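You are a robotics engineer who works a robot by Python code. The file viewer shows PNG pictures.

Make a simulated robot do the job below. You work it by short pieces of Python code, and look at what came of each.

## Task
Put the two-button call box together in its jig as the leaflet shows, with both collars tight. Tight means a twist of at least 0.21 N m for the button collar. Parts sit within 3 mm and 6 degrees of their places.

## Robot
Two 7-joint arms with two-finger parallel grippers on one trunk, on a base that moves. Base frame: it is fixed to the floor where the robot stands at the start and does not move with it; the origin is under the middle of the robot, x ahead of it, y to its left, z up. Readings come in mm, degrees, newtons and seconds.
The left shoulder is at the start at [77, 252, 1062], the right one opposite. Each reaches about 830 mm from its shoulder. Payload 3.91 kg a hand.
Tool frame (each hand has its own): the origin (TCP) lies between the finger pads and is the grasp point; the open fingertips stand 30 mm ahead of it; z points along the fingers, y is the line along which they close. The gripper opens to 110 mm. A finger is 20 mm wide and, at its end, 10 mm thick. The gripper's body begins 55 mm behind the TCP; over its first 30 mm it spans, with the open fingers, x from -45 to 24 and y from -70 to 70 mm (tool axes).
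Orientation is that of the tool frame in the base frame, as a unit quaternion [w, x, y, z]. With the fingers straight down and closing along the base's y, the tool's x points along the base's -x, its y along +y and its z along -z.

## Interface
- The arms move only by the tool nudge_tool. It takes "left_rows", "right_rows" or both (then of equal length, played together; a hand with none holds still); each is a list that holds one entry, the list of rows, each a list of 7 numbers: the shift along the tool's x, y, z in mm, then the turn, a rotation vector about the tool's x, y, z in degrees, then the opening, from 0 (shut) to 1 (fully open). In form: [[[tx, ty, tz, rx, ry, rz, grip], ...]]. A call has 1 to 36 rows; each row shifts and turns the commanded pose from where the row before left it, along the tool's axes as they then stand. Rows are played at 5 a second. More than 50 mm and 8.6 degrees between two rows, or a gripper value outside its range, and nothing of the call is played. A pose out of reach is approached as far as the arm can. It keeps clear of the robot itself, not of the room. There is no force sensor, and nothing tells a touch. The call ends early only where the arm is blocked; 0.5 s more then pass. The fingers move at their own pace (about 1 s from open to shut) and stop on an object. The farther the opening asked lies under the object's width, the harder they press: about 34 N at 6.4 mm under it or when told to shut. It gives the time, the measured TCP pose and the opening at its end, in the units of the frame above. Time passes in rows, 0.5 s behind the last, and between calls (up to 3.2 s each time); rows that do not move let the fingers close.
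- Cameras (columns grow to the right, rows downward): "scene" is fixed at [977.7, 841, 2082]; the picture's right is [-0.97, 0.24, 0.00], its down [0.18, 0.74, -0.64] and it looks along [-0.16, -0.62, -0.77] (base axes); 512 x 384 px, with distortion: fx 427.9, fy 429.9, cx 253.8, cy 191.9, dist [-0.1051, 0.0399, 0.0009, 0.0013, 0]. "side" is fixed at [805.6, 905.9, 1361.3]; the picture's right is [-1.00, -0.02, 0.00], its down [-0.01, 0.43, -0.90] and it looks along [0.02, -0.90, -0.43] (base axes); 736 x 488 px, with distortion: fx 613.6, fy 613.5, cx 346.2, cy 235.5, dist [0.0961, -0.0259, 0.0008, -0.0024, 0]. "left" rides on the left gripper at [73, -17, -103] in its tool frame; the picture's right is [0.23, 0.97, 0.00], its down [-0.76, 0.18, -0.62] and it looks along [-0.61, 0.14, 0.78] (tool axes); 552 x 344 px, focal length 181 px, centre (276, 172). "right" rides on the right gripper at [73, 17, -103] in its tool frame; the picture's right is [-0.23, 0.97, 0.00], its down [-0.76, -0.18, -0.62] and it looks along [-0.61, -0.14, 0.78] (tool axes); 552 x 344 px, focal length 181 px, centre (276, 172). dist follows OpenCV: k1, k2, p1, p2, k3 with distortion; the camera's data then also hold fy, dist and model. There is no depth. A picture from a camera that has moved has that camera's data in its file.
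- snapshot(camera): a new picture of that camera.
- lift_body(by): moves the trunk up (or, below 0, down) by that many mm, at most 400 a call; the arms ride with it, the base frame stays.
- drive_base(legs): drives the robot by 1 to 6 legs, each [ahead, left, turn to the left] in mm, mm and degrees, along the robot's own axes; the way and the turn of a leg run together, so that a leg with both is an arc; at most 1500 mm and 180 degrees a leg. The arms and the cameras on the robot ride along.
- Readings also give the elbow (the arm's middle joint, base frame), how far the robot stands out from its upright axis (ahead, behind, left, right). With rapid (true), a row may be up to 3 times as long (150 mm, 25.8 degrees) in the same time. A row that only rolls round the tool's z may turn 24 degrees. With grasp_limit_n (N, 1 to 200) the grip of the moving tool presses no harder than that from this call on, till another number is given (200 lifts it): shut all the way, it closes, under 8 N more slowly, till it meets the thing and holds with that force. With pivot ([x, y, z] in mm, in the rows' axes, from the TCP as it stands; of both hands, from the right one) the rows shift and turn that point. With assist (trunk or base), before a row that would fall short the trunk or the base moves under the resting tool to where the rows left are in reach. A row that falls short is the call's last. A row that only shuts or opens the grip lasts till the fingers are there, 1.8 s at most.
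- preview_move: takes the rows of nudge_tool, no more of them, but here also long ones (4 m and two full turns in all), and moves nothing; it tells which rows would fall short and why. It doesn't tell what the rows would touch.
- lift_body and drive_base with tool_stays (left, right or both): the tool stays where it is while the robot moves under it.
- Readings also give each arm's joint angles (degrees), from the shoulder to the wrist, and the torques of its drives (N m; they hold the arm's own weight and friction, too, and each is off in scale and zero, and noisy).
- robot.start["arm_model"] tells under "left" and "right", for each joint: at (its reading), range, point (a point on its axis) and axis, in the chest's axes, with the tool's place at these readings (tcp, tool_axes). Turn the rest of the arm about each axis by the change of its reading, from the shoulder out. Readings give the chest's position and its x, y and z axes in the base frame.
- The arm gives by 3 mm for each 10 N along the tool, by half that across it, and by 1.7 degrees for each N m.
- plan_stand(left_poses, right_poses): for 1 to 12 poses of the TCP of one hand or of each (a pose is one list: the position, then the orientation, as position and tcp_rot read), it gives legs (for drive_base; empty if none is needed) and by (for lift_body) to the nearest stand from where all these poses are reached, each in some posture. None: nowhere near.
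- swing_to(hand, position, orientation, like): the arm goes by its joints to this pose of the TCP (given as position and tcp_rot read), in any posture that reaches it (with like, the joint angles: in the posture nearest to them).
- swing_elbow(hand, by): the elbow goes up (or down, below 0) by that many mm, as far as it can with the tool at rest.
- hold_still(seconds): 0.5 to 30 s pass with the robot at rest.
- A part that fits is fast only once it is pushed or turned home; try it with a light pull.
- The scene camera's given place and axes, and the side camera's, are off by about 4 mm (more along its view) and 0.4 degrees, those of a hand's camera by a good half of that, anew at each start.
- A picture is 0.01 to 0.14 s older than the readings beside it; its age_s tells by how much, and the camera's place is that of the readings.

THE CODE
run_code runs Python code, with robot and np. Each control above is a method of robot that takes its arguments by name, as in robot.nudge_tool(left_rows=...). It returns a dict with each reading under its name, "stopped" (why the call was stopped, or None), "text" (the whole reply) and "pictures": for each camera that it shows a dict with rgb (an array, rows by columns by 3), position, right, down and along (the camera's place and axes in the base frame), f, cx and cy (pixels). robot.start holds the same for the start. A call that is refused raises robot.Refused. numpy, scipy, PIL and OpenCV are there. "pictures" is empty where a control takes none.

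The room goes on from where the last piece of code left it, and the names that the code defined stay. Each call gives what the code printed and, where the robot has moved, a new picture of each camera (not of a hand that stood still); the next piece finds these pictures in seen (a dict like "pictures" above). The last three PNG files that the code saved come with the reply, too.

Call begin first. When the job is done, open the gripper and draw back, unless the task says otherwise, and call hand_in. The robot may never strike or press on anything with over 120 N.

Request:
begin()

```text
The code runs in /workdir/runs/start0.
time_s: 0.0
left_position: [530.2, 261.9, 1085.6]
left_tcp_rot: [0.0, -0.001, 1.0, 0.001]
left_opening: 110.2
left_joint angles: [137.4, 42.3, -75.0, 88.2, -78.5, 115.2, -129.9]
left_joint torques: [17.11, -2.27, 9.77, -1.36, -0.07, 0.0, 0.1]
left_elbow: [331.5, 453.3, 1137.2]
right_position: [337.7, -141.3, 1070.2]
right_tcp_rot: [0.0, 0.0, 1.0, 0.0]
right_opening: 109.8
right_joint angles: [129.7, 33.2, -56.7, 126.0, -60.8, 115.2, -78.7]
right_joint torques: [10.4, -0.73, 5.17, -2.35, 0.02, -0.03, -0.05]
right_elbow: [364.6, -414.0, 1114.7]
trunk travel left (down, up): [-325.0, 189.0]
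robot x, y, heading: [2.0, 0.8, -0.1]
stands out: [583.0, 311.0, 530.0, 488.0]
chest position: [60.7, -0.2, 1073.0]
chest axes: [[0.8457, 0.0, -0.5337], [0.0, 1.0, 0.0], [0.5337, 0.0, 0.8457]]
at 0 s; pictures: scene, right, left, side
```

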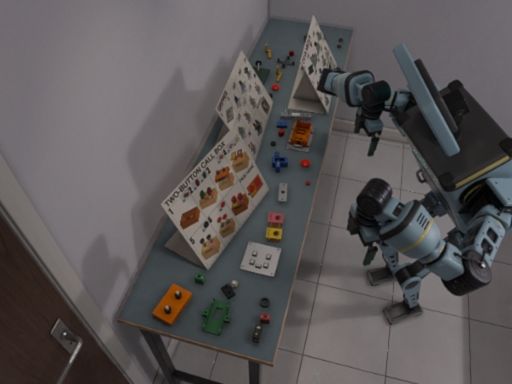

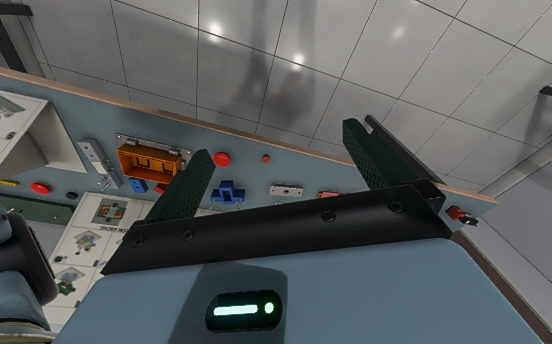

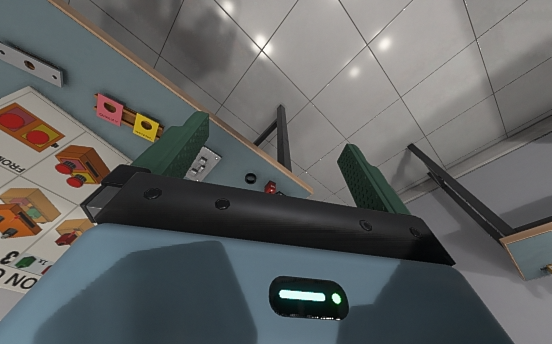

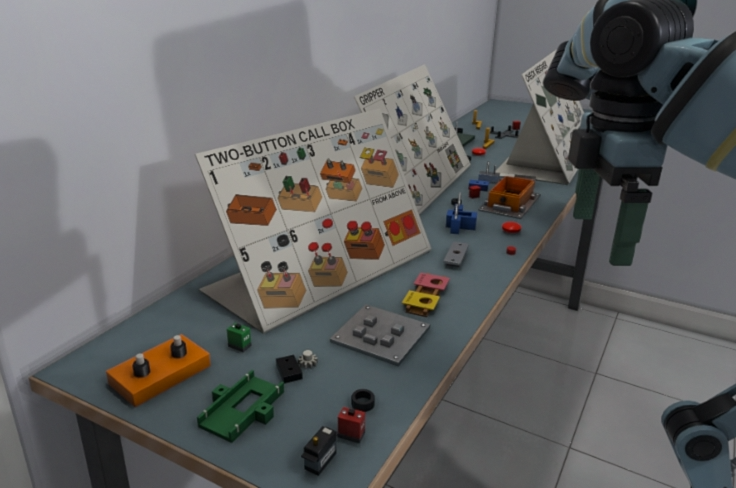

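```python
import numpy as np, cv2, os, json
from PIL import Image
print(robot.start.keys())
print(robot.start['arm_model'])
for k,v in robot.start['pictures'].items():
    print(k,{a:(b if a!='rgb' else b.shape) for a,b in v.items()})
def save(img,name,scale=1,box=None):
    im=Image.fromarray(np.asarray(img).astype(np.uint8))
    if box: im=im.crop(box)
    if scale!=1: im=im.resize((int(im.width*scale),int(im.height*scale)),Image.LANCZOS)
    im.save(name)
P=robot.start['pictures']
save(P['side']['rgb'],'a.png',5,(190,110,440,335))
save(P['scene']['rgb'],'b.png',4,(110,10,370,375))
save(P['side']['rgb'],'c.png',4,(330,50,600,330))
```

```text
dict_keys(['stopped', 'text', 'time_s', 'left_position', 'left_tcp_rot', 'left_opening', 'left_joint angles', 'left_joint torques', 'left_elbow', 'right_position', 'right_tcp_rot', 'right_opening', 'right_joint angles', 'right_joint torques', 'right_elbow', 'trunk travel left (down, up)', 'robot x, y, heading', 'stands out', 'chest position', 'chest axes', 'pictures', 'arm_model'])
{'left': {'at': [137.44, 42.26, -75.03, 88.24, -78.46, 115.16, -129.88], 'range': [[-66.0, 170.0], [-23.0, 147.0], [-147.0, 147.0], [2.0, 144.0], [-164.0, 164.0], [-115.0, 115.0], [-172.0, 172.0]], 'point': [[20.0, 182.0, 0.0], [20.0, 252.0, 0.0], [70.0, 319.1, 54.4], [194.1, 454.3, 201.0], [234.9, 406.9, 282.6], [290.1, 262.0, 422.5], [319.4, 262.0, 376.0]], 'axis': [[0.0, -1.0, 0.0], [-0.7365, 0.0, 0.6764], [-0.5006, -0.6725, -0.5451], [0.829, -0.1912, -0.5255], [-0.2644, 0.694, -0.6696], [0.6487, 0.6418, 0.4091], [-0.5335, 0.0002, 0.8458]], 'slides': [False, False, False, False, False, False, False], 'tcp': [391.5, 261.9, 261.8], 'tool_axes': [[-0.8458, -0.0009, -0.5335], [-0.0007, 1.0, -0.0006], [0.5335, -0.0002, -0.8458]]}, 'right': {'at': [129.67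, 33.15, -56.73, 125.95, -60.83, 115.16, -78.66], 'range': [[-66.0, 170.0], [-23.0, 147.0], [-147.0, 147.0], [2.0, 144.0], [-164.0, 164.0], [-115.0, 115.0], [-172.0, 172.0]], 'point': [[20.0, -182.0, 0.0], [20.0, -252.0, 0.0], [84.3, -306.6, 53.4], [234.5, -413.0, 199.3], [213.1, -326.7, 250.8], [134.4, -141.3, 306.1], [163.8, -141.3, 259.5]], 'axis': [[0.0, -1.0, 0.0], [0.6384, 0.0, -0.7697], [0.6444, -0.5469, 0.5345], [-0.7647, -0.4593, 0.452], [-0.377, 0.8877, 0.2643], [-0.8291, -0.1962, -0.5236], [0.534, -0.0004, -0.8455]], 'slides': [False, False, False, False, False, False, False], 'tcp': [235.8, -141.3, 145.4], 'tool_axes': [[-0.8455, 0.0004, -0.534], [0.0005, 1.0, -0.0002], [0.534, -0.0004, -0.8455]]}}
scene {'position': array([ 977.7,  841. , 2082. ]), 'right': array([-0.9703,  0.2418,  0.    ]), 'down': array([ 0.185 ,  0.7424, -0.6439]), 'along': array([-0.1557, -0.6248, -0.7651]), 'f': 427.9, 'cx': 253.8, 'cy': 191.9, 'fy': 429.9, 'dist': array([-0.1051,  0.0399,  0.0009,  0.0013,  0.    ]), 'model': 'radial', 'age_s': 0.125, 'rgb': (384, 512, 3)}
right {'position': array([ 262.6, -125.1, 1172.7]), 'right': array([2.272e-01, 9.739e-01, 3.000e-04]), 'down': array([ 0.762 , -0.1779,  0.6227]), 'along': array([ 0.6065, -0.1413, -0.7824]), 'f': 181.1, 'cx': 276.0, 'cy': 172.0, 'age_s': 0.032, 'rgb': (344, 552, 3)}
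left {'position': array([ 457.7,  243.1, 1187.1]), 'right': array([-2.293e-01,  9.733e-01,  2.000e-04]), 'down': array([0.7615, 0.1793, 0.6229]), 'along': array([ 0.6062,  0.1429, -0.7824]), 'f': 181.1, 'cx': 276.0, 'cy': 172.0, 'age_s': 0.034, 'rgb': (344, 552, 3)}
side {'position': array([ 805.6,  905.9, 1361.3]), 'right': array([-0.9998, -0.0214,  0.    ]), 'down': array([-0.0092,  0.4302, -0.9027]), 'along': array([ 0.0193, -0.9025, -0.4303]), 'f': 613.6, 'cx': 346.2, 'cy': 235.5, 'fy': 613.5, 'dist': array([ 0.0961, -0.0259,  0.0008, -0.0024,  0.    ]), 'model': 'radial', 'age_s': 0.127, 'rgb': (488, 736, 3)}
at 0 s; pictures: a.png, b.png, c.png
```

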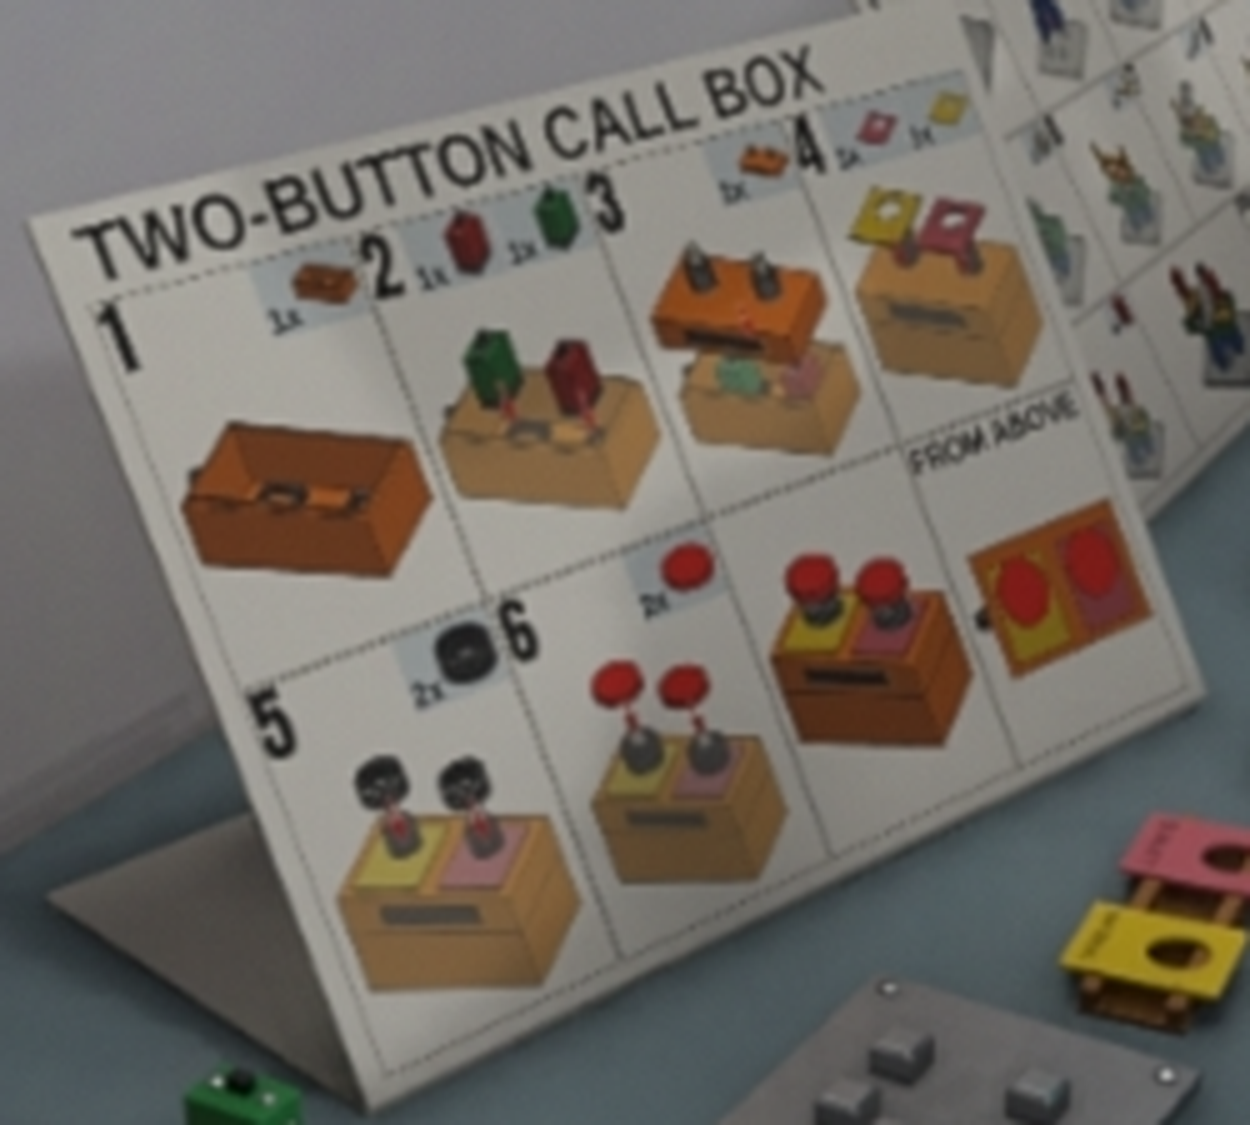

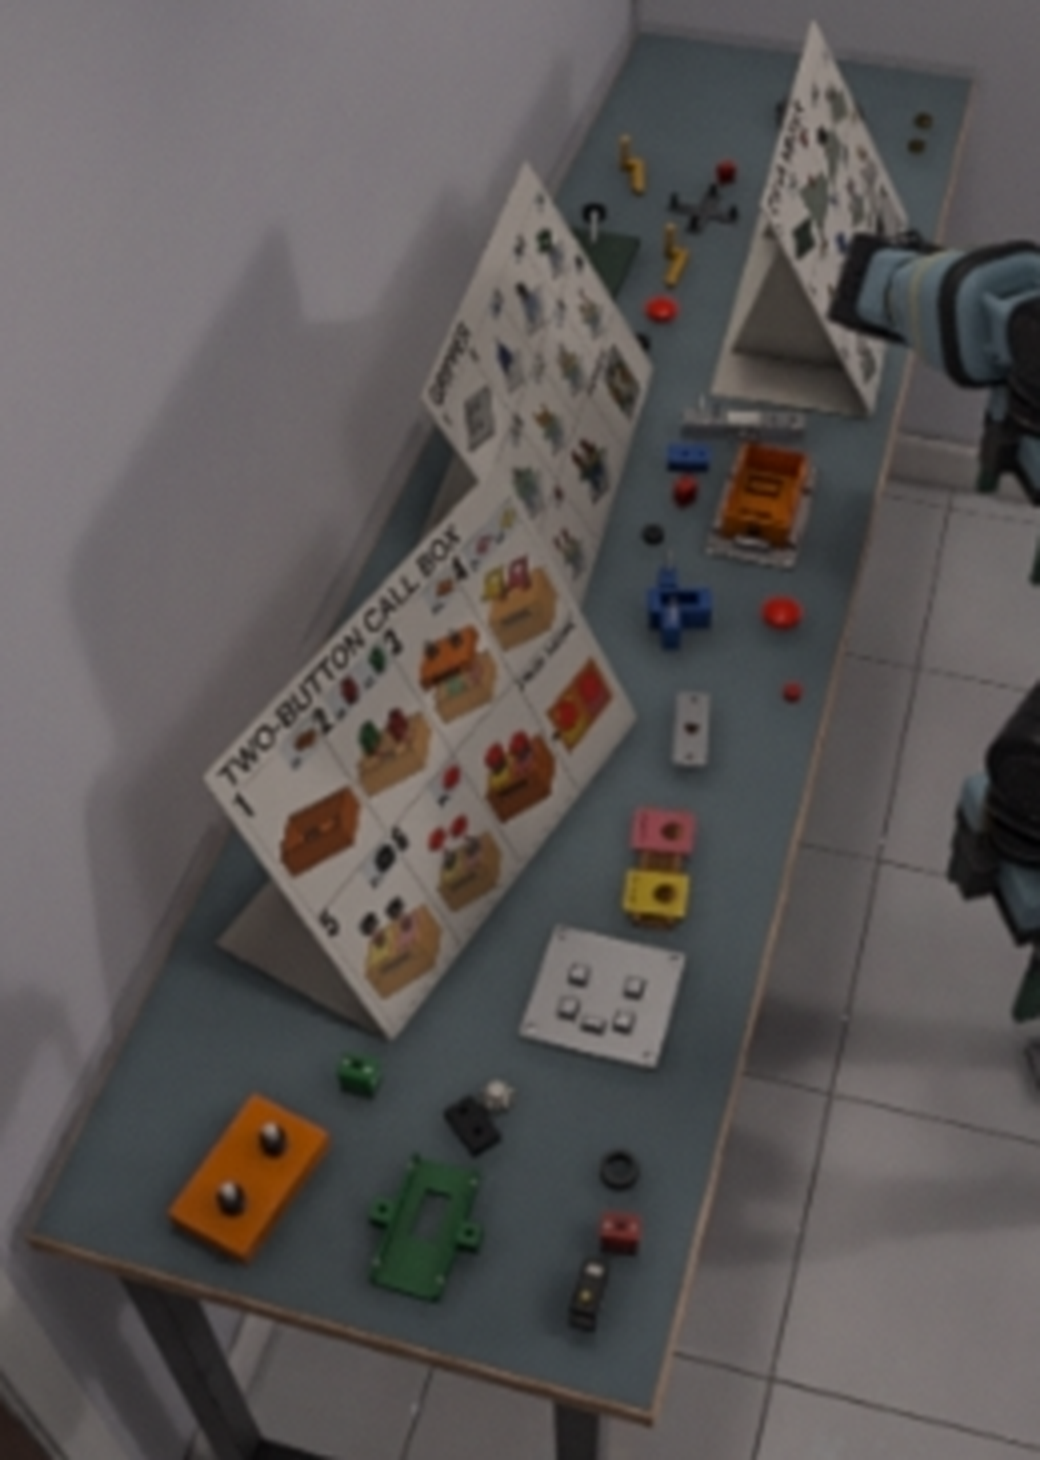

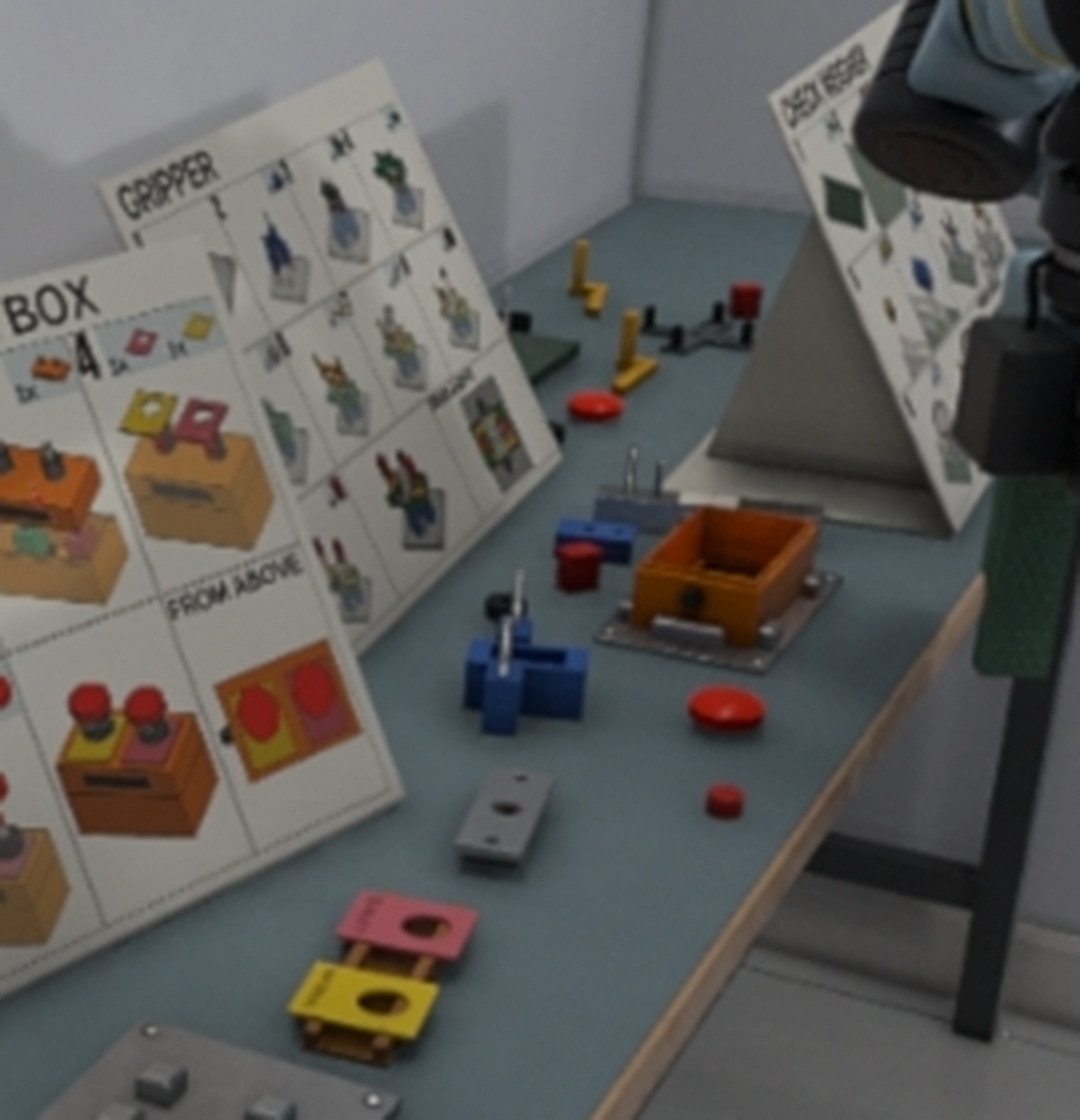

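```python
from scipy.spatial.transform import Rotation as Rot
from PIL import ImageDraw
np.set_printoptions(precision=2,suppress=True,linewidth=160)
def camR(c): 
    return np.array([c['right'],c['down'],c['along']],float)
def KD(c):
    K=np.array([[c['f'],0,c['cx']],[0,c.get('fy',c['f']),c['cy']],[0,0,1.]])
    D=np.array(c['dist'],float) if 'dist' in c else np.zeros(5)
    return K,D
def ray(c,u,v):
    K,D=KD(c)
    p=cv2.undistortPoints(np.array([[[u,v]]],float),K,D)[0,0]
    d=camR(c).T@np.array([p[0],p[1],1.])
    return np.array(c['position'],float),d/np.linalg.norm(d)
def onz(c,u,v,z):
    o,d=ray(c,u,v); return o+d*(z-o[2])/d[2]
def proj(c,X):
    X=np.atleast_2d(np.array(X,float))
    K,D=KD(c)
    Y=(X-np.array(c['position']))@camR(c).T
    p,_=cv2.projectPoints(Y,np.zeros(3),np.zeros(3),K,D)
    return p[:,0,:]
def tri(obs):
    A=np.zeros((3,3));b=np.zeros(3);L=[]
    for c,u,v in obs:
        o,d=ray(c,u,v);M=np.eye(3)-np.outer(d,d);A+=M;b+=M@o;L.append((o,M))
    X=np.linalg.solve(A,b)
    return X,[round(float(np.linalg.norm(M@(X-o))),1) for o,M in L]
S0=P['scene'];D0=P['side']
pts={'cap1':((305.5,163),(511.5,227.5)),'cap2':((275.5,87.5),(479,151.5)),'smallred':((308,183),(511,250)),
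'collar1':((265,302.5),(363,398)),'green':((200,277),(238,330)),'red':((265,317),(351,413)),
'yellowhole':((276,233),(426,300)),'pinkhole':((278,218),(437,282)),'lidstem1':((177.5,293.5),(178,338)),'lidstem2':((167,308),(140,356)),
'corner':((118.5,319),(30,378)),'collar2?':((273,143.5),(455,201)),'cardcorner':((208,269),(264,331)),'cardtop':((161,204),(195,153)),'cardcorner2':((269,189),(431,249))}
for k,(a,b) in pts.items(): print(k,*tri([(S0,*a),(D0,*b)]))
save(P['right']['rgb'],'a.png',3)
save(P['left']['rgb'],'b.png',3)
save(P['side']['rgb'],'c.png',4,(90,260,460,488))
```

```text
cap1 [ 476.94 -295.27  811.5 ] [1.9, 1.9]
cap2 [ 456.63 -815.92  813.8 ] [1.4, 1.4]
smallred [ 501.45 -189.56  810.91] [1.5, 1.5]
collar1 [796.95 262.58 817.56] [0.1, 0.1]
green [983.99 131.89 833.45] [0.9, 0.9]
red [812.52 320.71 843.5 ] [0.4, 0.4]
yellowhole [689.51  12.2  815.92] [0.3, 0.3]
pinkhole [663.92 -50.59 815.2 ] [0.2, 0.2]
lidstem1 [1060.48  182.52  852.75] [1.9, 1.9]
lidstem2 [1099.41  224.    852.78] [1.5, 1.5]
corner [1263.26  200.91  799.65] [0.8, 0.8]
collar2? [ 576.93 -435.76  814.35] [2.1, 2.1]
cardcorner [952.42  91.49 804.29] [0.9, 0.9]
cardtop [1058.54  -11.65 1063.93] [1.4, 1.4]
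cardcorner2 [ 657.57 -201.33  805.31] [1.1, 1.1]
at 0 s; pictures: a.png, b.png, c.png
```

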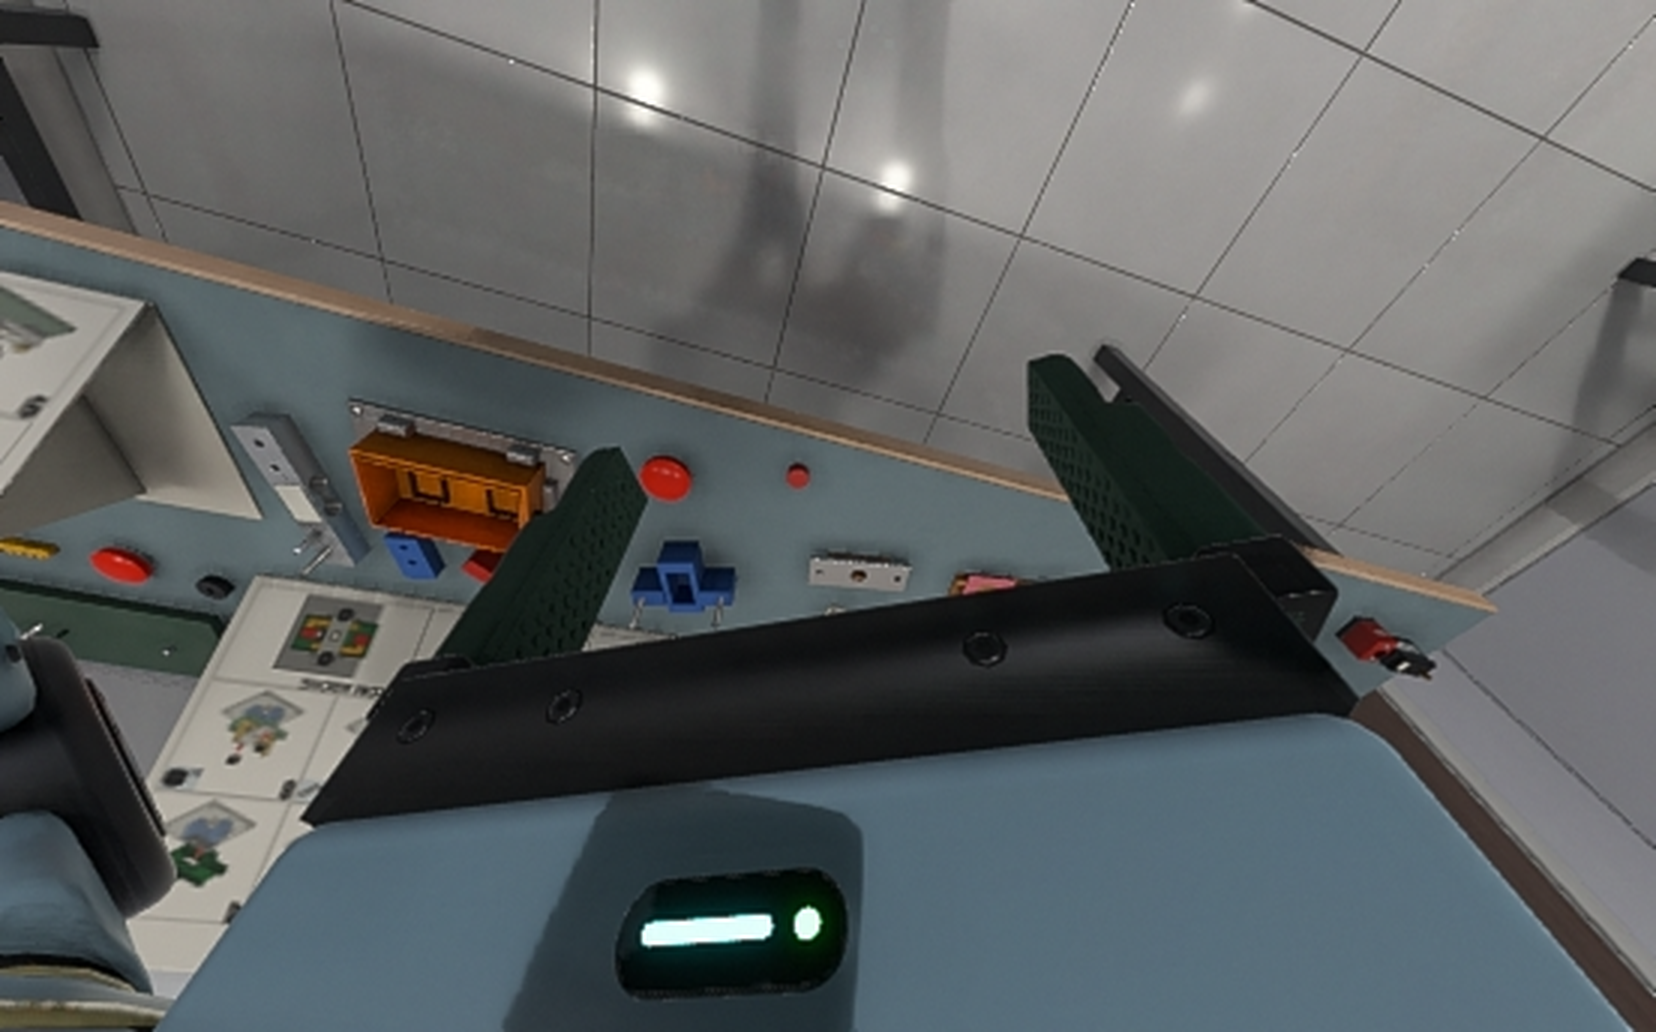

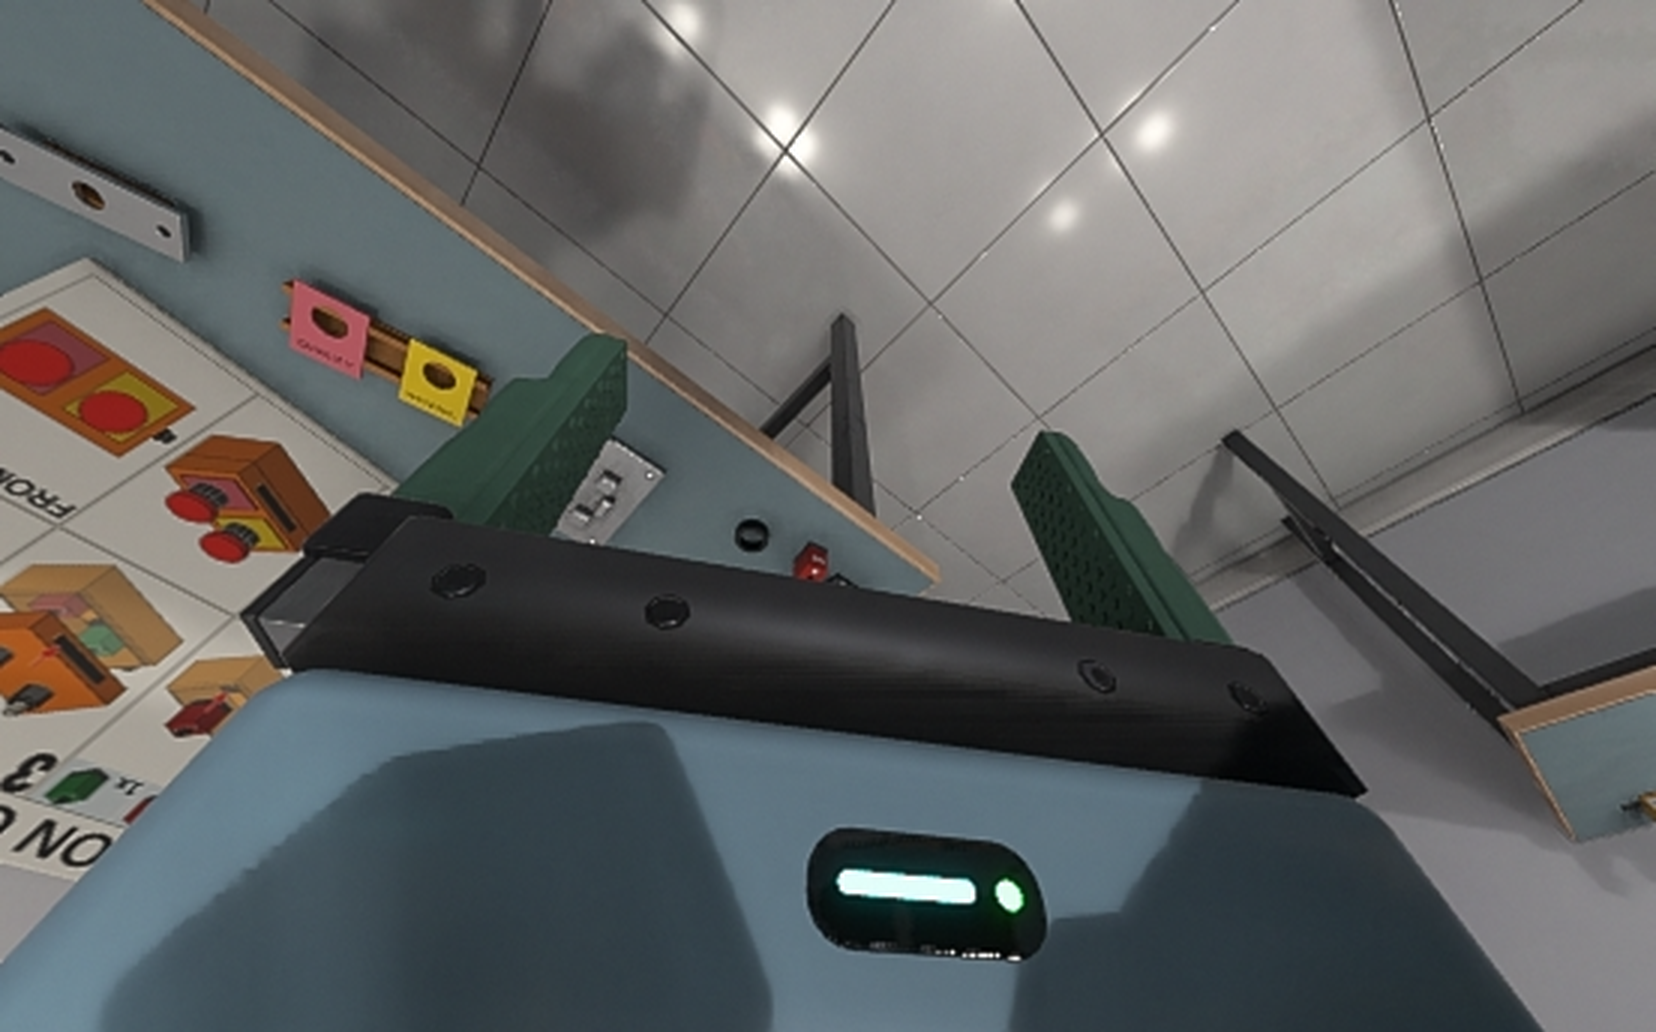

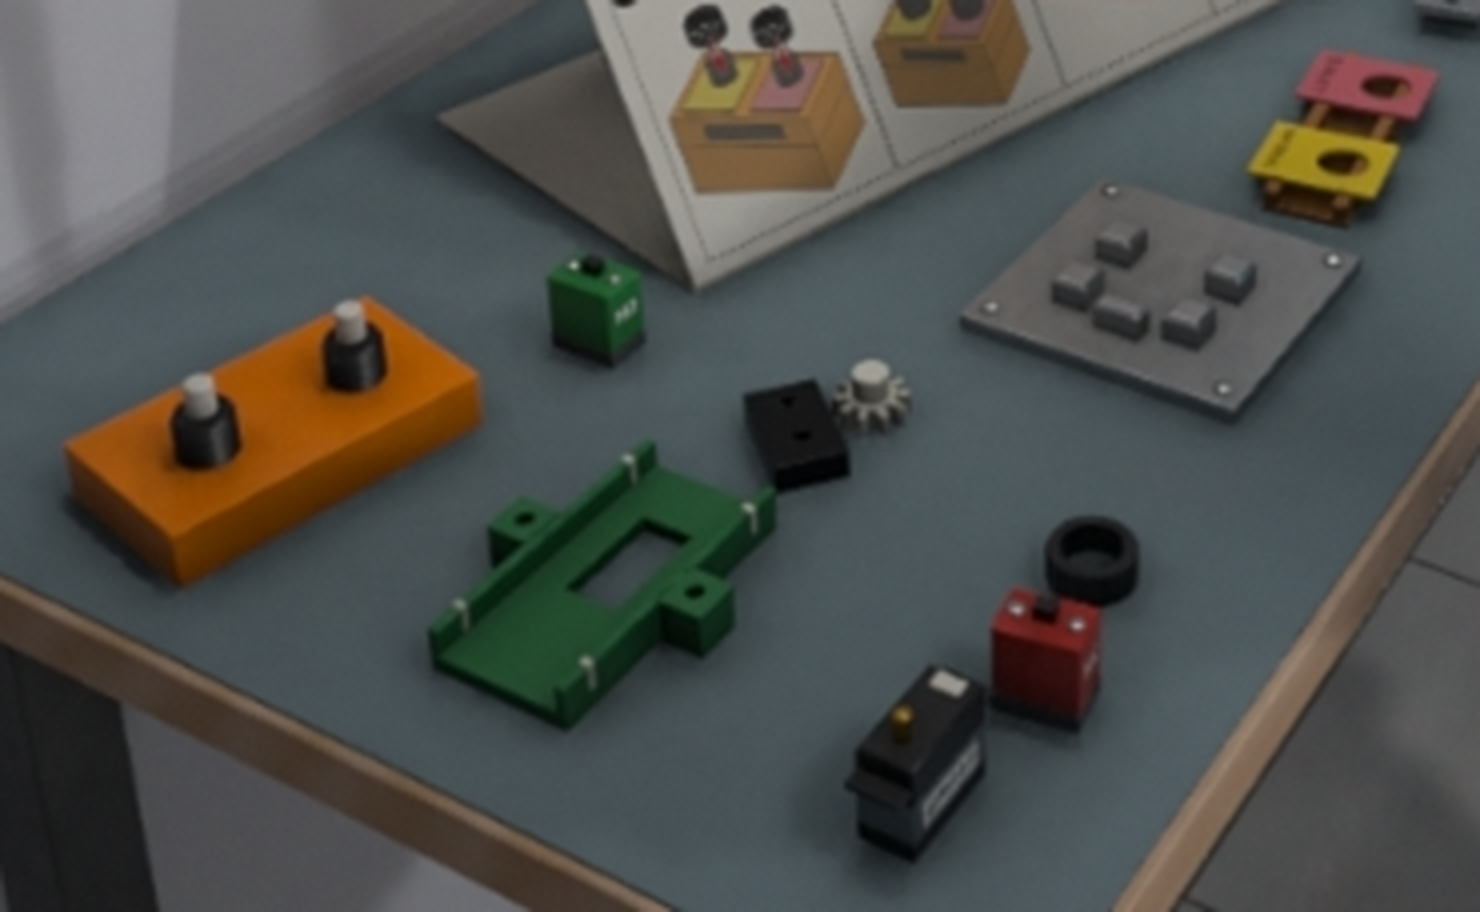

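```python
ZB=801
for n,p in {'nearleft':(273.5,363),'farleft':(118.5,319),'farright':(269,18),'nearright':(353,30),
 'jig corner a':(287,148),'jig corner b':(308,151),'jig c':(314,124),'card3 bot near':(327,113),'card3 bot far':(288,109),'card2 bottom r':(273,103),'card1 back':(164,246)}.items():
    print(n,onz(S0,*p,ZB))
print('card2 top R',tri([(S0,242,51),(D0,425,65)]))
print('card2 top L',tri([(S0,215,110),(D0,355,96)]))
print('card1 top R',tri([(S0,235,128),(D0,381,109)]))
print('card3 top L',tri([(S0,300,63),(D0,522,74)]))
print('card3 bot L',tri([(S0,327,113),(D0,568,183)]))
# ortho map
def ortho(c,z,x0,x1,y0,y1,s):
    xs=np.arange(x1,x0,-1/s); ys=np.arange(y1,y0,-1/s)
    X,Y=np.meshgrid(xs,ys,indexing='ij')
    pts=np.stack([X.ravel(),Y.ravel(),np.full(X.size,z)],1)
    Yc=(pts-np.array(c['position']))@camR(c).T
    K,D=KD(c)
    zz=np.maximum(Yc[:,2],1e-3)
    x=Yc[:,0]/zz;y=Yc[:,1]/zz;r2=x*x+y*y
    rad=1+D[0]*r2+D[1]*r2*r2
    xd=x*rad+2*D[2]*x*y+D[3]*(r2+2*x*x); yd=y*rad+D[2]*(r2+2*y*y)+2*D[3]*x*y
    u=(K[0,0]*xd+K[0,2]).reshape(X.shape).astype(np.float32); v=(K[1,1]*yd+K[1,2]).reshape(X.shape).astype(np.float32)
    return cv2.remap(np.asarray(c['rgb']).astype(np.uint8),u,v,cv2.INTER_CUBIC)
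def grid(img,x0,x1,y0,y1,s,step):
    im=Image.fromarray(img);d=ImageDraw.Draw(im,'RGBA')
    for x in np.arange(np.ceil(x0/step)*step,x1,step):
        d.line([(0,(x1-x)*s),(im.width,(x1-x)*s)],fill=(255,255,0,70));d.text((2,(x1-x)*s),str(int(x)),fill=(255,255,0,255))
    for y in np.arange(np.ceil(y0/step)*step,y1,step):
        d.line([((y1-y)*s,0),((y1-y)*s,im.height)],fill=(255,255,0,70));d.text(((y1-y)*s+2,2),str(int(y)),fill=(255,255,0,255))
    return np.array(im)
b=(-200,1400,-1700,600,0.6)
save(grid(ortho(S0,ZB+8,*b),*b,100),'a.png')
```

```text
nearleft [820.15 449.26 801.  ]
farleft [1262.35  201.03  801.  ]
farright [  294.16 -1521.26   801.  ]
nearright [ -150.99 -1270.28   801.  ]
jig corner a [ 519.66 -408.38  801.  ]
jig corner b [ 437.9  -369.46  801.  ]
jig c [ 355.19 -528.04  801.  ]
card3 bot near [ 270.19 -587.19  801.  ]
card3 bot far [ 438.73 -657.94  801.  ]
card2 bottom r [ 495.04 -717.94  801.  ]
card1 back [1087.81  -39.44  801.  ]
card2 top R (array([ 629.29, -779.82, 1063.4 ]), [2.2, 2.2])
card2 top L (array([ 814.84, -410.81, 1063.89]), [0.0, 0.0])
card1 top R (array([ 763.49, -292.99, 1065.28]), [0.7, 0.7])
card3 top L (array([ 413.18, -623.47, 1068.58]), [0.2, 0.2])
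card3 bot L (array([ 273.51, -582.45,  805.23]), [0.9, 0.9])
at 0 s; pictures: a.png
```

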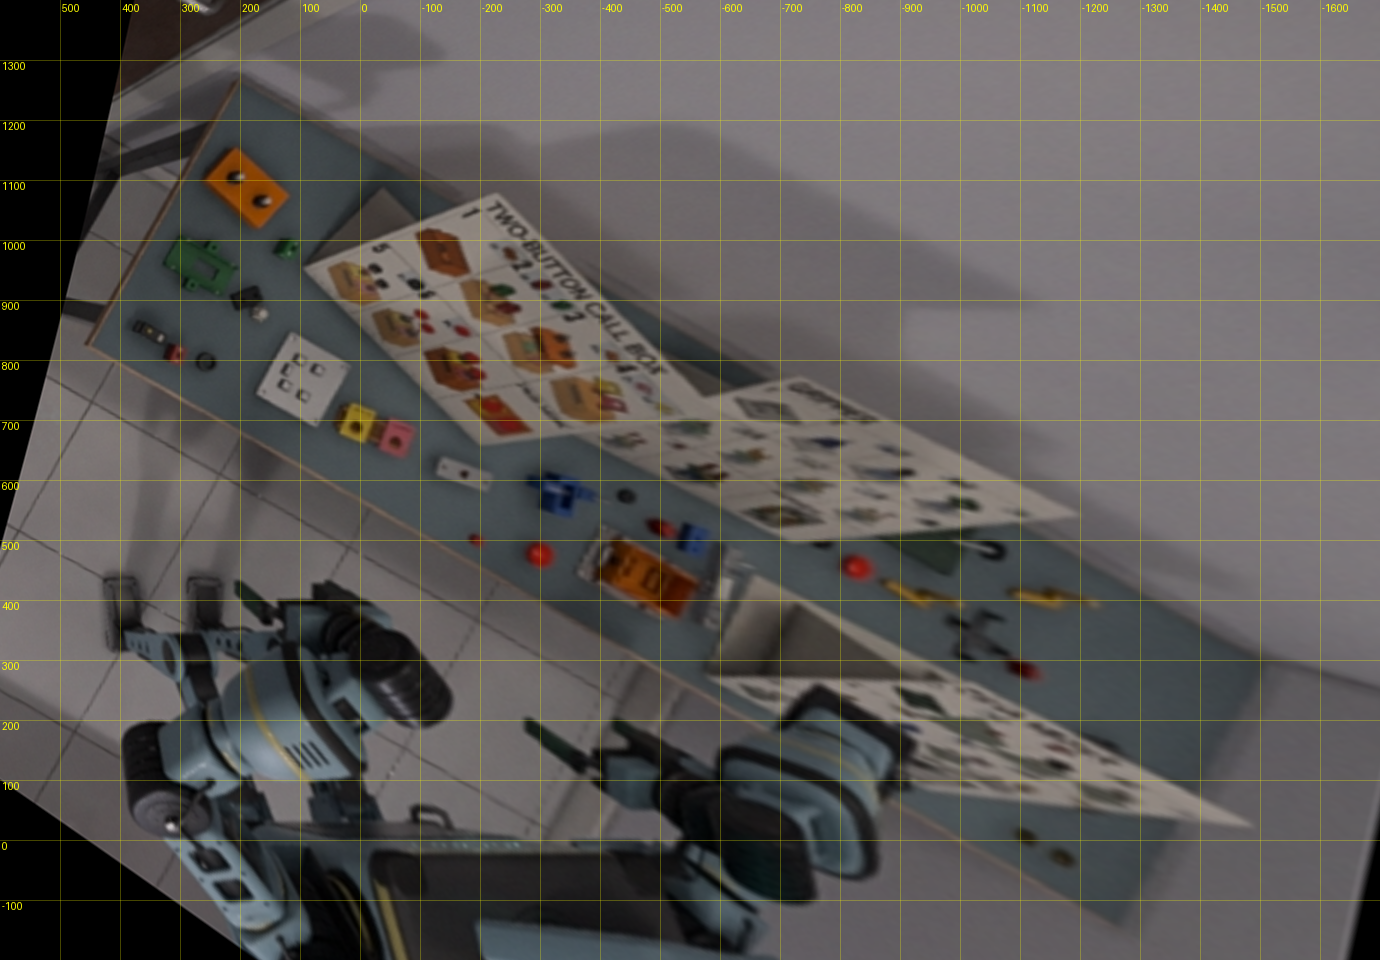

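```python
for p in [(500,240),(524,279),(551,223),(545,268)]: print(onz(P['left'],*p,801))
print(onz(P['left'],410,146,0))
def q2R(q): return Rot.from_quat([q[1],q[2],q[3],q[0]]).as_matrix()
def R2q(R):
    x,y,z,w=Rot.from_matrix(R).as_quat(); return [float(w),float(x),float(y),float(z)]
R0=np.diag([-1.,1,-1])
def Rz(a): return Rot.from_euler('z',a,degrees=True).as_matrix()
def Ry(a): return Rot.from_euler('y',a,degrees=True).as_matrix()
def Rx(a): return Rot.from_euler('x',a,degrees=True).as_matrix()
def down(yaw,pitch=0,roll=0):
    # yaw: heading the camera looks to; pitch>0: fingers lean forward
    return Rz(yaw)@Ry(-pitch)@Rx(roll)@R0
BH=-29.4
EA=Rz(BH)[:,0];EL=Rz(BH)[:,1]
def B(a,l,z): return a*EA+l*EL+np.array([0,0,z])
def toB(p): return np.array([p@EA,p@EL,p[2]])
ST={'last':robot.start}
GR={'left':1.0,'right':1.0}
def upd(r):
    L=dict(ST['last']);L.update(r);ST['last']=L
    if r.get('stopped'): print('STOPPED:',r['stopped'])
    return r
def pose(h):
    r=ST['last'];return np.array(r[h+'_position'],float),q2R(r[h+'_tcp_rot'])
def yawof(R): 
    return float(np.degrees(np.arctan2(-R[0,1],R[1,1])))
def stat(h=None):
    r=ST['last']
    for k in ([h] if h else ['left','right']):
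        p,R=pose(k)
        print(k,'p',p,'B',toB(p),'yaw %.1f'%yawof(R),'z',R[:,2].round(3),'open',r[k+'_opening'],'q',r[k+'_joint angles'],'elbow',r[k+'_elbow'])
    print('t',r['time_s'],'base',r['robot x, y, heading'],'trunk',r['trunk travel left (down, up)'],'out',r['stands out'])
def mkrows(p0,R_0,p1,R1,g,step=40,astep=8,n=None):
    d=np.array(p1,float)-p0; rv=Rot.from_matrix(R_0.T@R1).as_rotvec()
    ang=np.degrees(np.linalg.norm(rv))
    if n is None: n=int(max(1,np.ceil(np.linalg.norm(d)/step-1e-6),np.ceil(ang/astep-1e-6)))
    rows=[];R=R_0.copy();dR=Rot.from_rotvec(rv/n).as_matrix()
    for i in range(n):
        rows.append([float(x) for x in R.T@d/n]+[float(x) for x in np.degrees(rv/n)]+[float(g)])
        R=R@dR
    return rows
for n,p in dict(cap1=(477,-295),cap2=(457,-816),collar=(797,262),green=(984,132),red=(812,321),yel=(689,12),pink=(664,-51),lid=(1080,203),box=(450,-455),c1a=(952,91),c1b=(657,-201),c1ta=(1058,-12),c1tb=(763,-293),c2ta=(815,-411),c2tb=(629,-780),c3t=(413,-623),c3b=(273,-582)).items(): print(n,toB(np.array([*p,0.])))
p,R=pose('left')
r=robot.preview_move(left_rows=[mkrows(p,R,[350,350,1200],down(70,35),1)])
print(r['text'])
```

```text
[ 886.23 1238.93  801.  ]
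[1149.64 1717.85  801.  ]
[ 758.38 1306.77  801.  ]
[1029.51 1681.58  801.  ]
[ 903.31 1383.41    0.  ]
cap1 [560.39 -22.85   0.  ]
cap2 [ 798.72 -486.57    0.  ]
collar [565.74 619.51   0.  ]
green [792.48 598.05   0.  ]
red [549.85 678.27   0.  ]
yel [594.38 348.69   0.  ]
pink [603.52 281.53   0.  ]
lid [841.26 707.03   0.  ]
box [ 615.41 -175.5     0.  ]
c1a [784.72 546.62   0.  ]
c1b [671.06 147.41   0.  ]
c1ta [927.64 508.92   0.  ]
c1tb [808.57 119.29   0.  ]
c2ta [911.8   42.02   0.  ]
c2tb [ 930.9  -370.77    0.  ]
c3t [ 665.64 -340.02    0.  ]
c3b [ 523.55 -373.03    0.  ]
left hand would fall short: row 6, 7, 8, 9, 10 (row 6: joint 1, 6 at its end (1 is at the shoulder); short by 4.0 mm and 1.0 degrees; another posture of the arm reaches the last pose; with assist the robot looks for a place from which the rows are in reach)
at 0 s; pictures: scene, side
```

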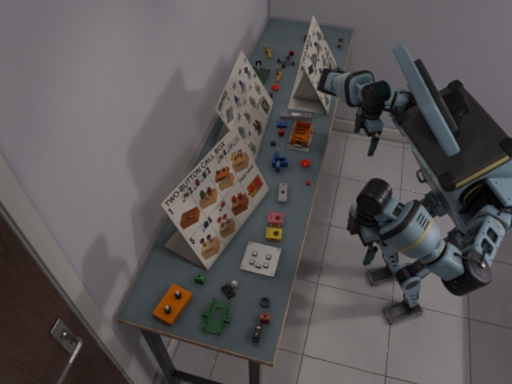

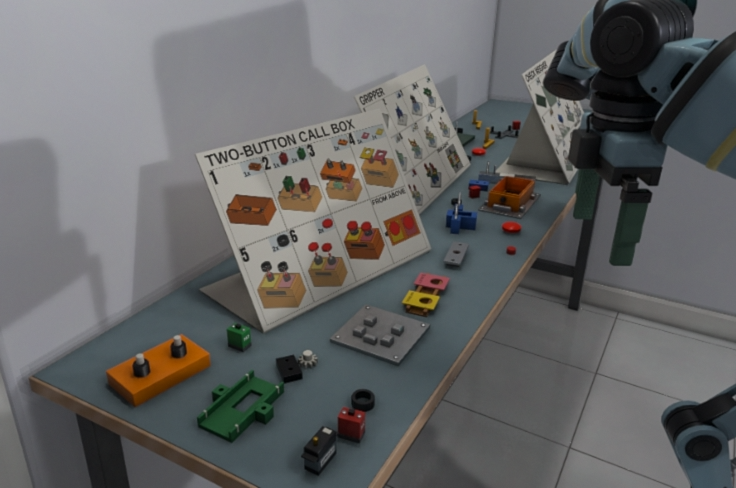

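```python
r=upd(robot.lift_body(by=150));print(r['text']);stat()
p,R=pose('left')
r=robot.preview_move(left_rows=[mkrows(p,R,[450,380,1230],down(60,35),1)])
print(r['text'])
```

```text
time_s: 2.4
left_position: [532.1, 262.3, 1231.8]
left_tcp_rot: [0.0, 0.0, 1.0, 0.0]
left_opening: 110.2
left_joint angles: [119.4, 37.1, -74.4, 77.4, -84.2, 114.9, -137.0]
left_joint torques: [18.15, -1.31, 9.78, -0.23, 0.13, 0.13, 0.08]
left_elbow: [306.4, 429.6, 1290.9]
right_position: [338.0, -142.7, 1218.4]
right_tcp_rot: [0.0, 0.0, 1.0, 0.0]
right_opening: 109.8
right_joint angles: [113.2, 33.9, -60.8, 119.8, -67.0, 115.0, -87.5]
right_joint torques: [11.36, -1.26, 6.1, -1.95, 0.11, 0.06, 0.03]
right_elbow: [323.1, -415.0, 1268.7]
trunk travel left (down, up): [-475.0, 39.0]
robot x, y, heading: [2.1, 0.8, -0.1]
stands out: [585.0, 280.0, 506.0, 490.0]
chest position: [16.4, 0.4, 1226.4]
chest axes: [[0.959, 0.0, -0.2833], [0.0, 1.0, -0.0001], [0.2833, 0.0001, 0.959]]
left p [ 532.1  262.3 1231.8] B [ 334.81  489.73 1231.8 ] yaw -0.0 z [ 0.  0. -1.] open 110.2 q [119.4, 37.1, -74.4, 77.4, -84.2, 114.9, -137.0] elbow [306.4, 429.6, 1290.9]
right p [ 338.  -142.7 1218.4] B [ 364.52   41.6  1218.4 ] yaw -0.0 z [ 0.  0. -1.] open 109.8 q [113.2, 33.9, -60.8, 119.8, -67.0, 115.0, -87.5] elbow [323.1, -415.0, 1268.7]
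t 2.4 base [2.1, 0.8, -0.1] trunk [-475.0, 39.0] out [585.0, 280.0, 506.0, 490.0]
every row is in reach
at 2 s; pictures: scene, right, left, side
```

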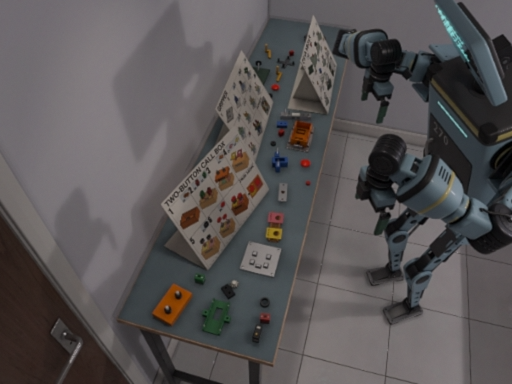

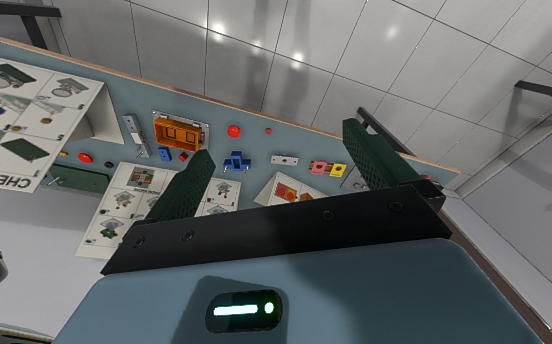

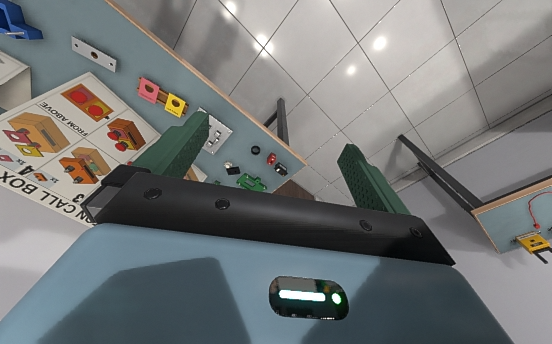

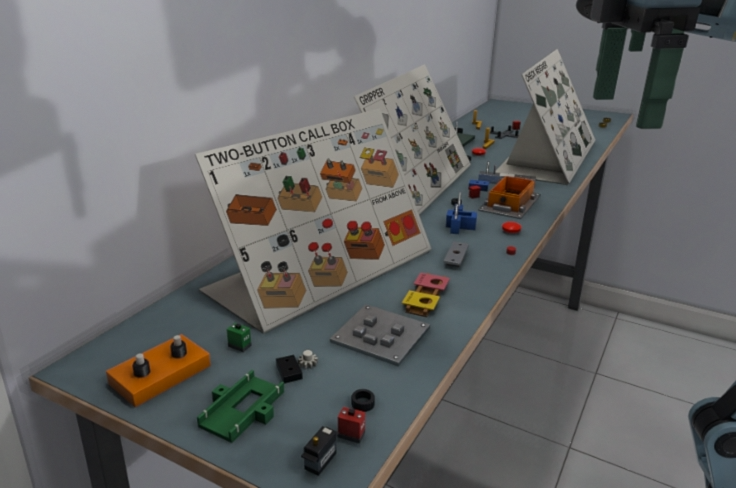

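```python
CMD={}
def sync(h): CMD[h]=pose(h)
sync('left');sync('right')
def play(h,rows,**kw):
    r=upd(robot.nudge_tool(**{h+'_rows':[rows]},**kw)); return r
def goto(h,p1,R1=None,g=None,step=40,astep=8,n=None,check=True,quiet=False,**kw):
    p0,R_0=CMD[h]
    if R1 is None:R1=R_0
    if g is None:g=GR[h]
    p1=np.array(p1,float)
    rows=mkrows(p0,R_0,p1,R1,g,step,astep,n)
    if check and len(rows)<=36:
        t=robot.preview_move(**{h+'_rows':[rows]})['text']
        if 'every row is in reach' not in t:
            raise RuntimeError('preview: '+t)
    for i in range(0,len(rows),36):
        r=play(h,rows[i:i+36],**kw)
        if r.get('stopped'): 
            sync(h); GR[h]=g; print(r['text']); raise RuntimeError('stopped')
    GR[h]=g;CMD[h]=(p1,R1)
    p,R=pose(h)
    if not quiet: print(h,'at',p,'err',p-p1,'rot err',np.degrees(Rot.from_matrix(R@R1.T).as_rotvec()),'open',r[h+'_opening'])
    return r
PIC={}
def snap(cam,name=None):
    r=robot.snapshot(camera=cam); c=r['pictures'][cam]
    if cam in('left','right'):
        c['tcp']=pose(cam)
    if name: PIC[name]=c
    return c
r=goto('left',[450,380,1230],down(60,35))
print(r['text'],r['pictures'].keys())
c=snap('left','t2');save(c['rgb'][::-1,::-1],'a.png',3)
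```

```text
left at [ 448.5  379.2 1233.3] err [-1.5 -0.8  3.3] rot err [-0.02 -0.21 -0.15] open 110.2
time_s: 4.8
left_position: [448.5, 379.2, 1233.3]
left_tcp_rot: [0.262, -0.476, 0.826, 0.149]
left_opening: 110.2
left_joint angles: [144.8, 57.8, -106.9, 114.3, -98.8, 109.3, -73.1]
left_joint torques: [12.41, -7.06, 10.09, -4.54, -0.54, 0.32, 0.09]
left_elbow: [195.8, 517.0, 1340.2]
right_position: [338.1, -141.7, 1219.6]
right_tcp_rot: [0.001, 0.0, 1.0, 0.0]
right_opening: 109.8
right_joint angles: [112.6, 33.8, -60.5, 119.8, -67.3, 115.2, -87.5]
right_joint torques: [11.05, -0.46, 5.99, -1.96, 0.02, -0.02, -0.02]
right_elbow: [323.1, -415.0, 1270.0]
left joints allow a turn about the tool's z of: [100.0, -240.0]
trunk travel left (down, up): [-475.0, 39.0]
robot x, y, heading: [2.0, 0.8, -0.1]
stands out: [518.0, 280.0, 591.0, 490.0]
chest position: [15.3, -0.3, 1227.2]
chest axes: [[0.9606, 0.0, -0.2778], [0.0, 1.0, 0.0], [0.2778, 0.0, 0.9606]] dict_keys([])
at 5 s; pictures: scene, left, side, a.png
```

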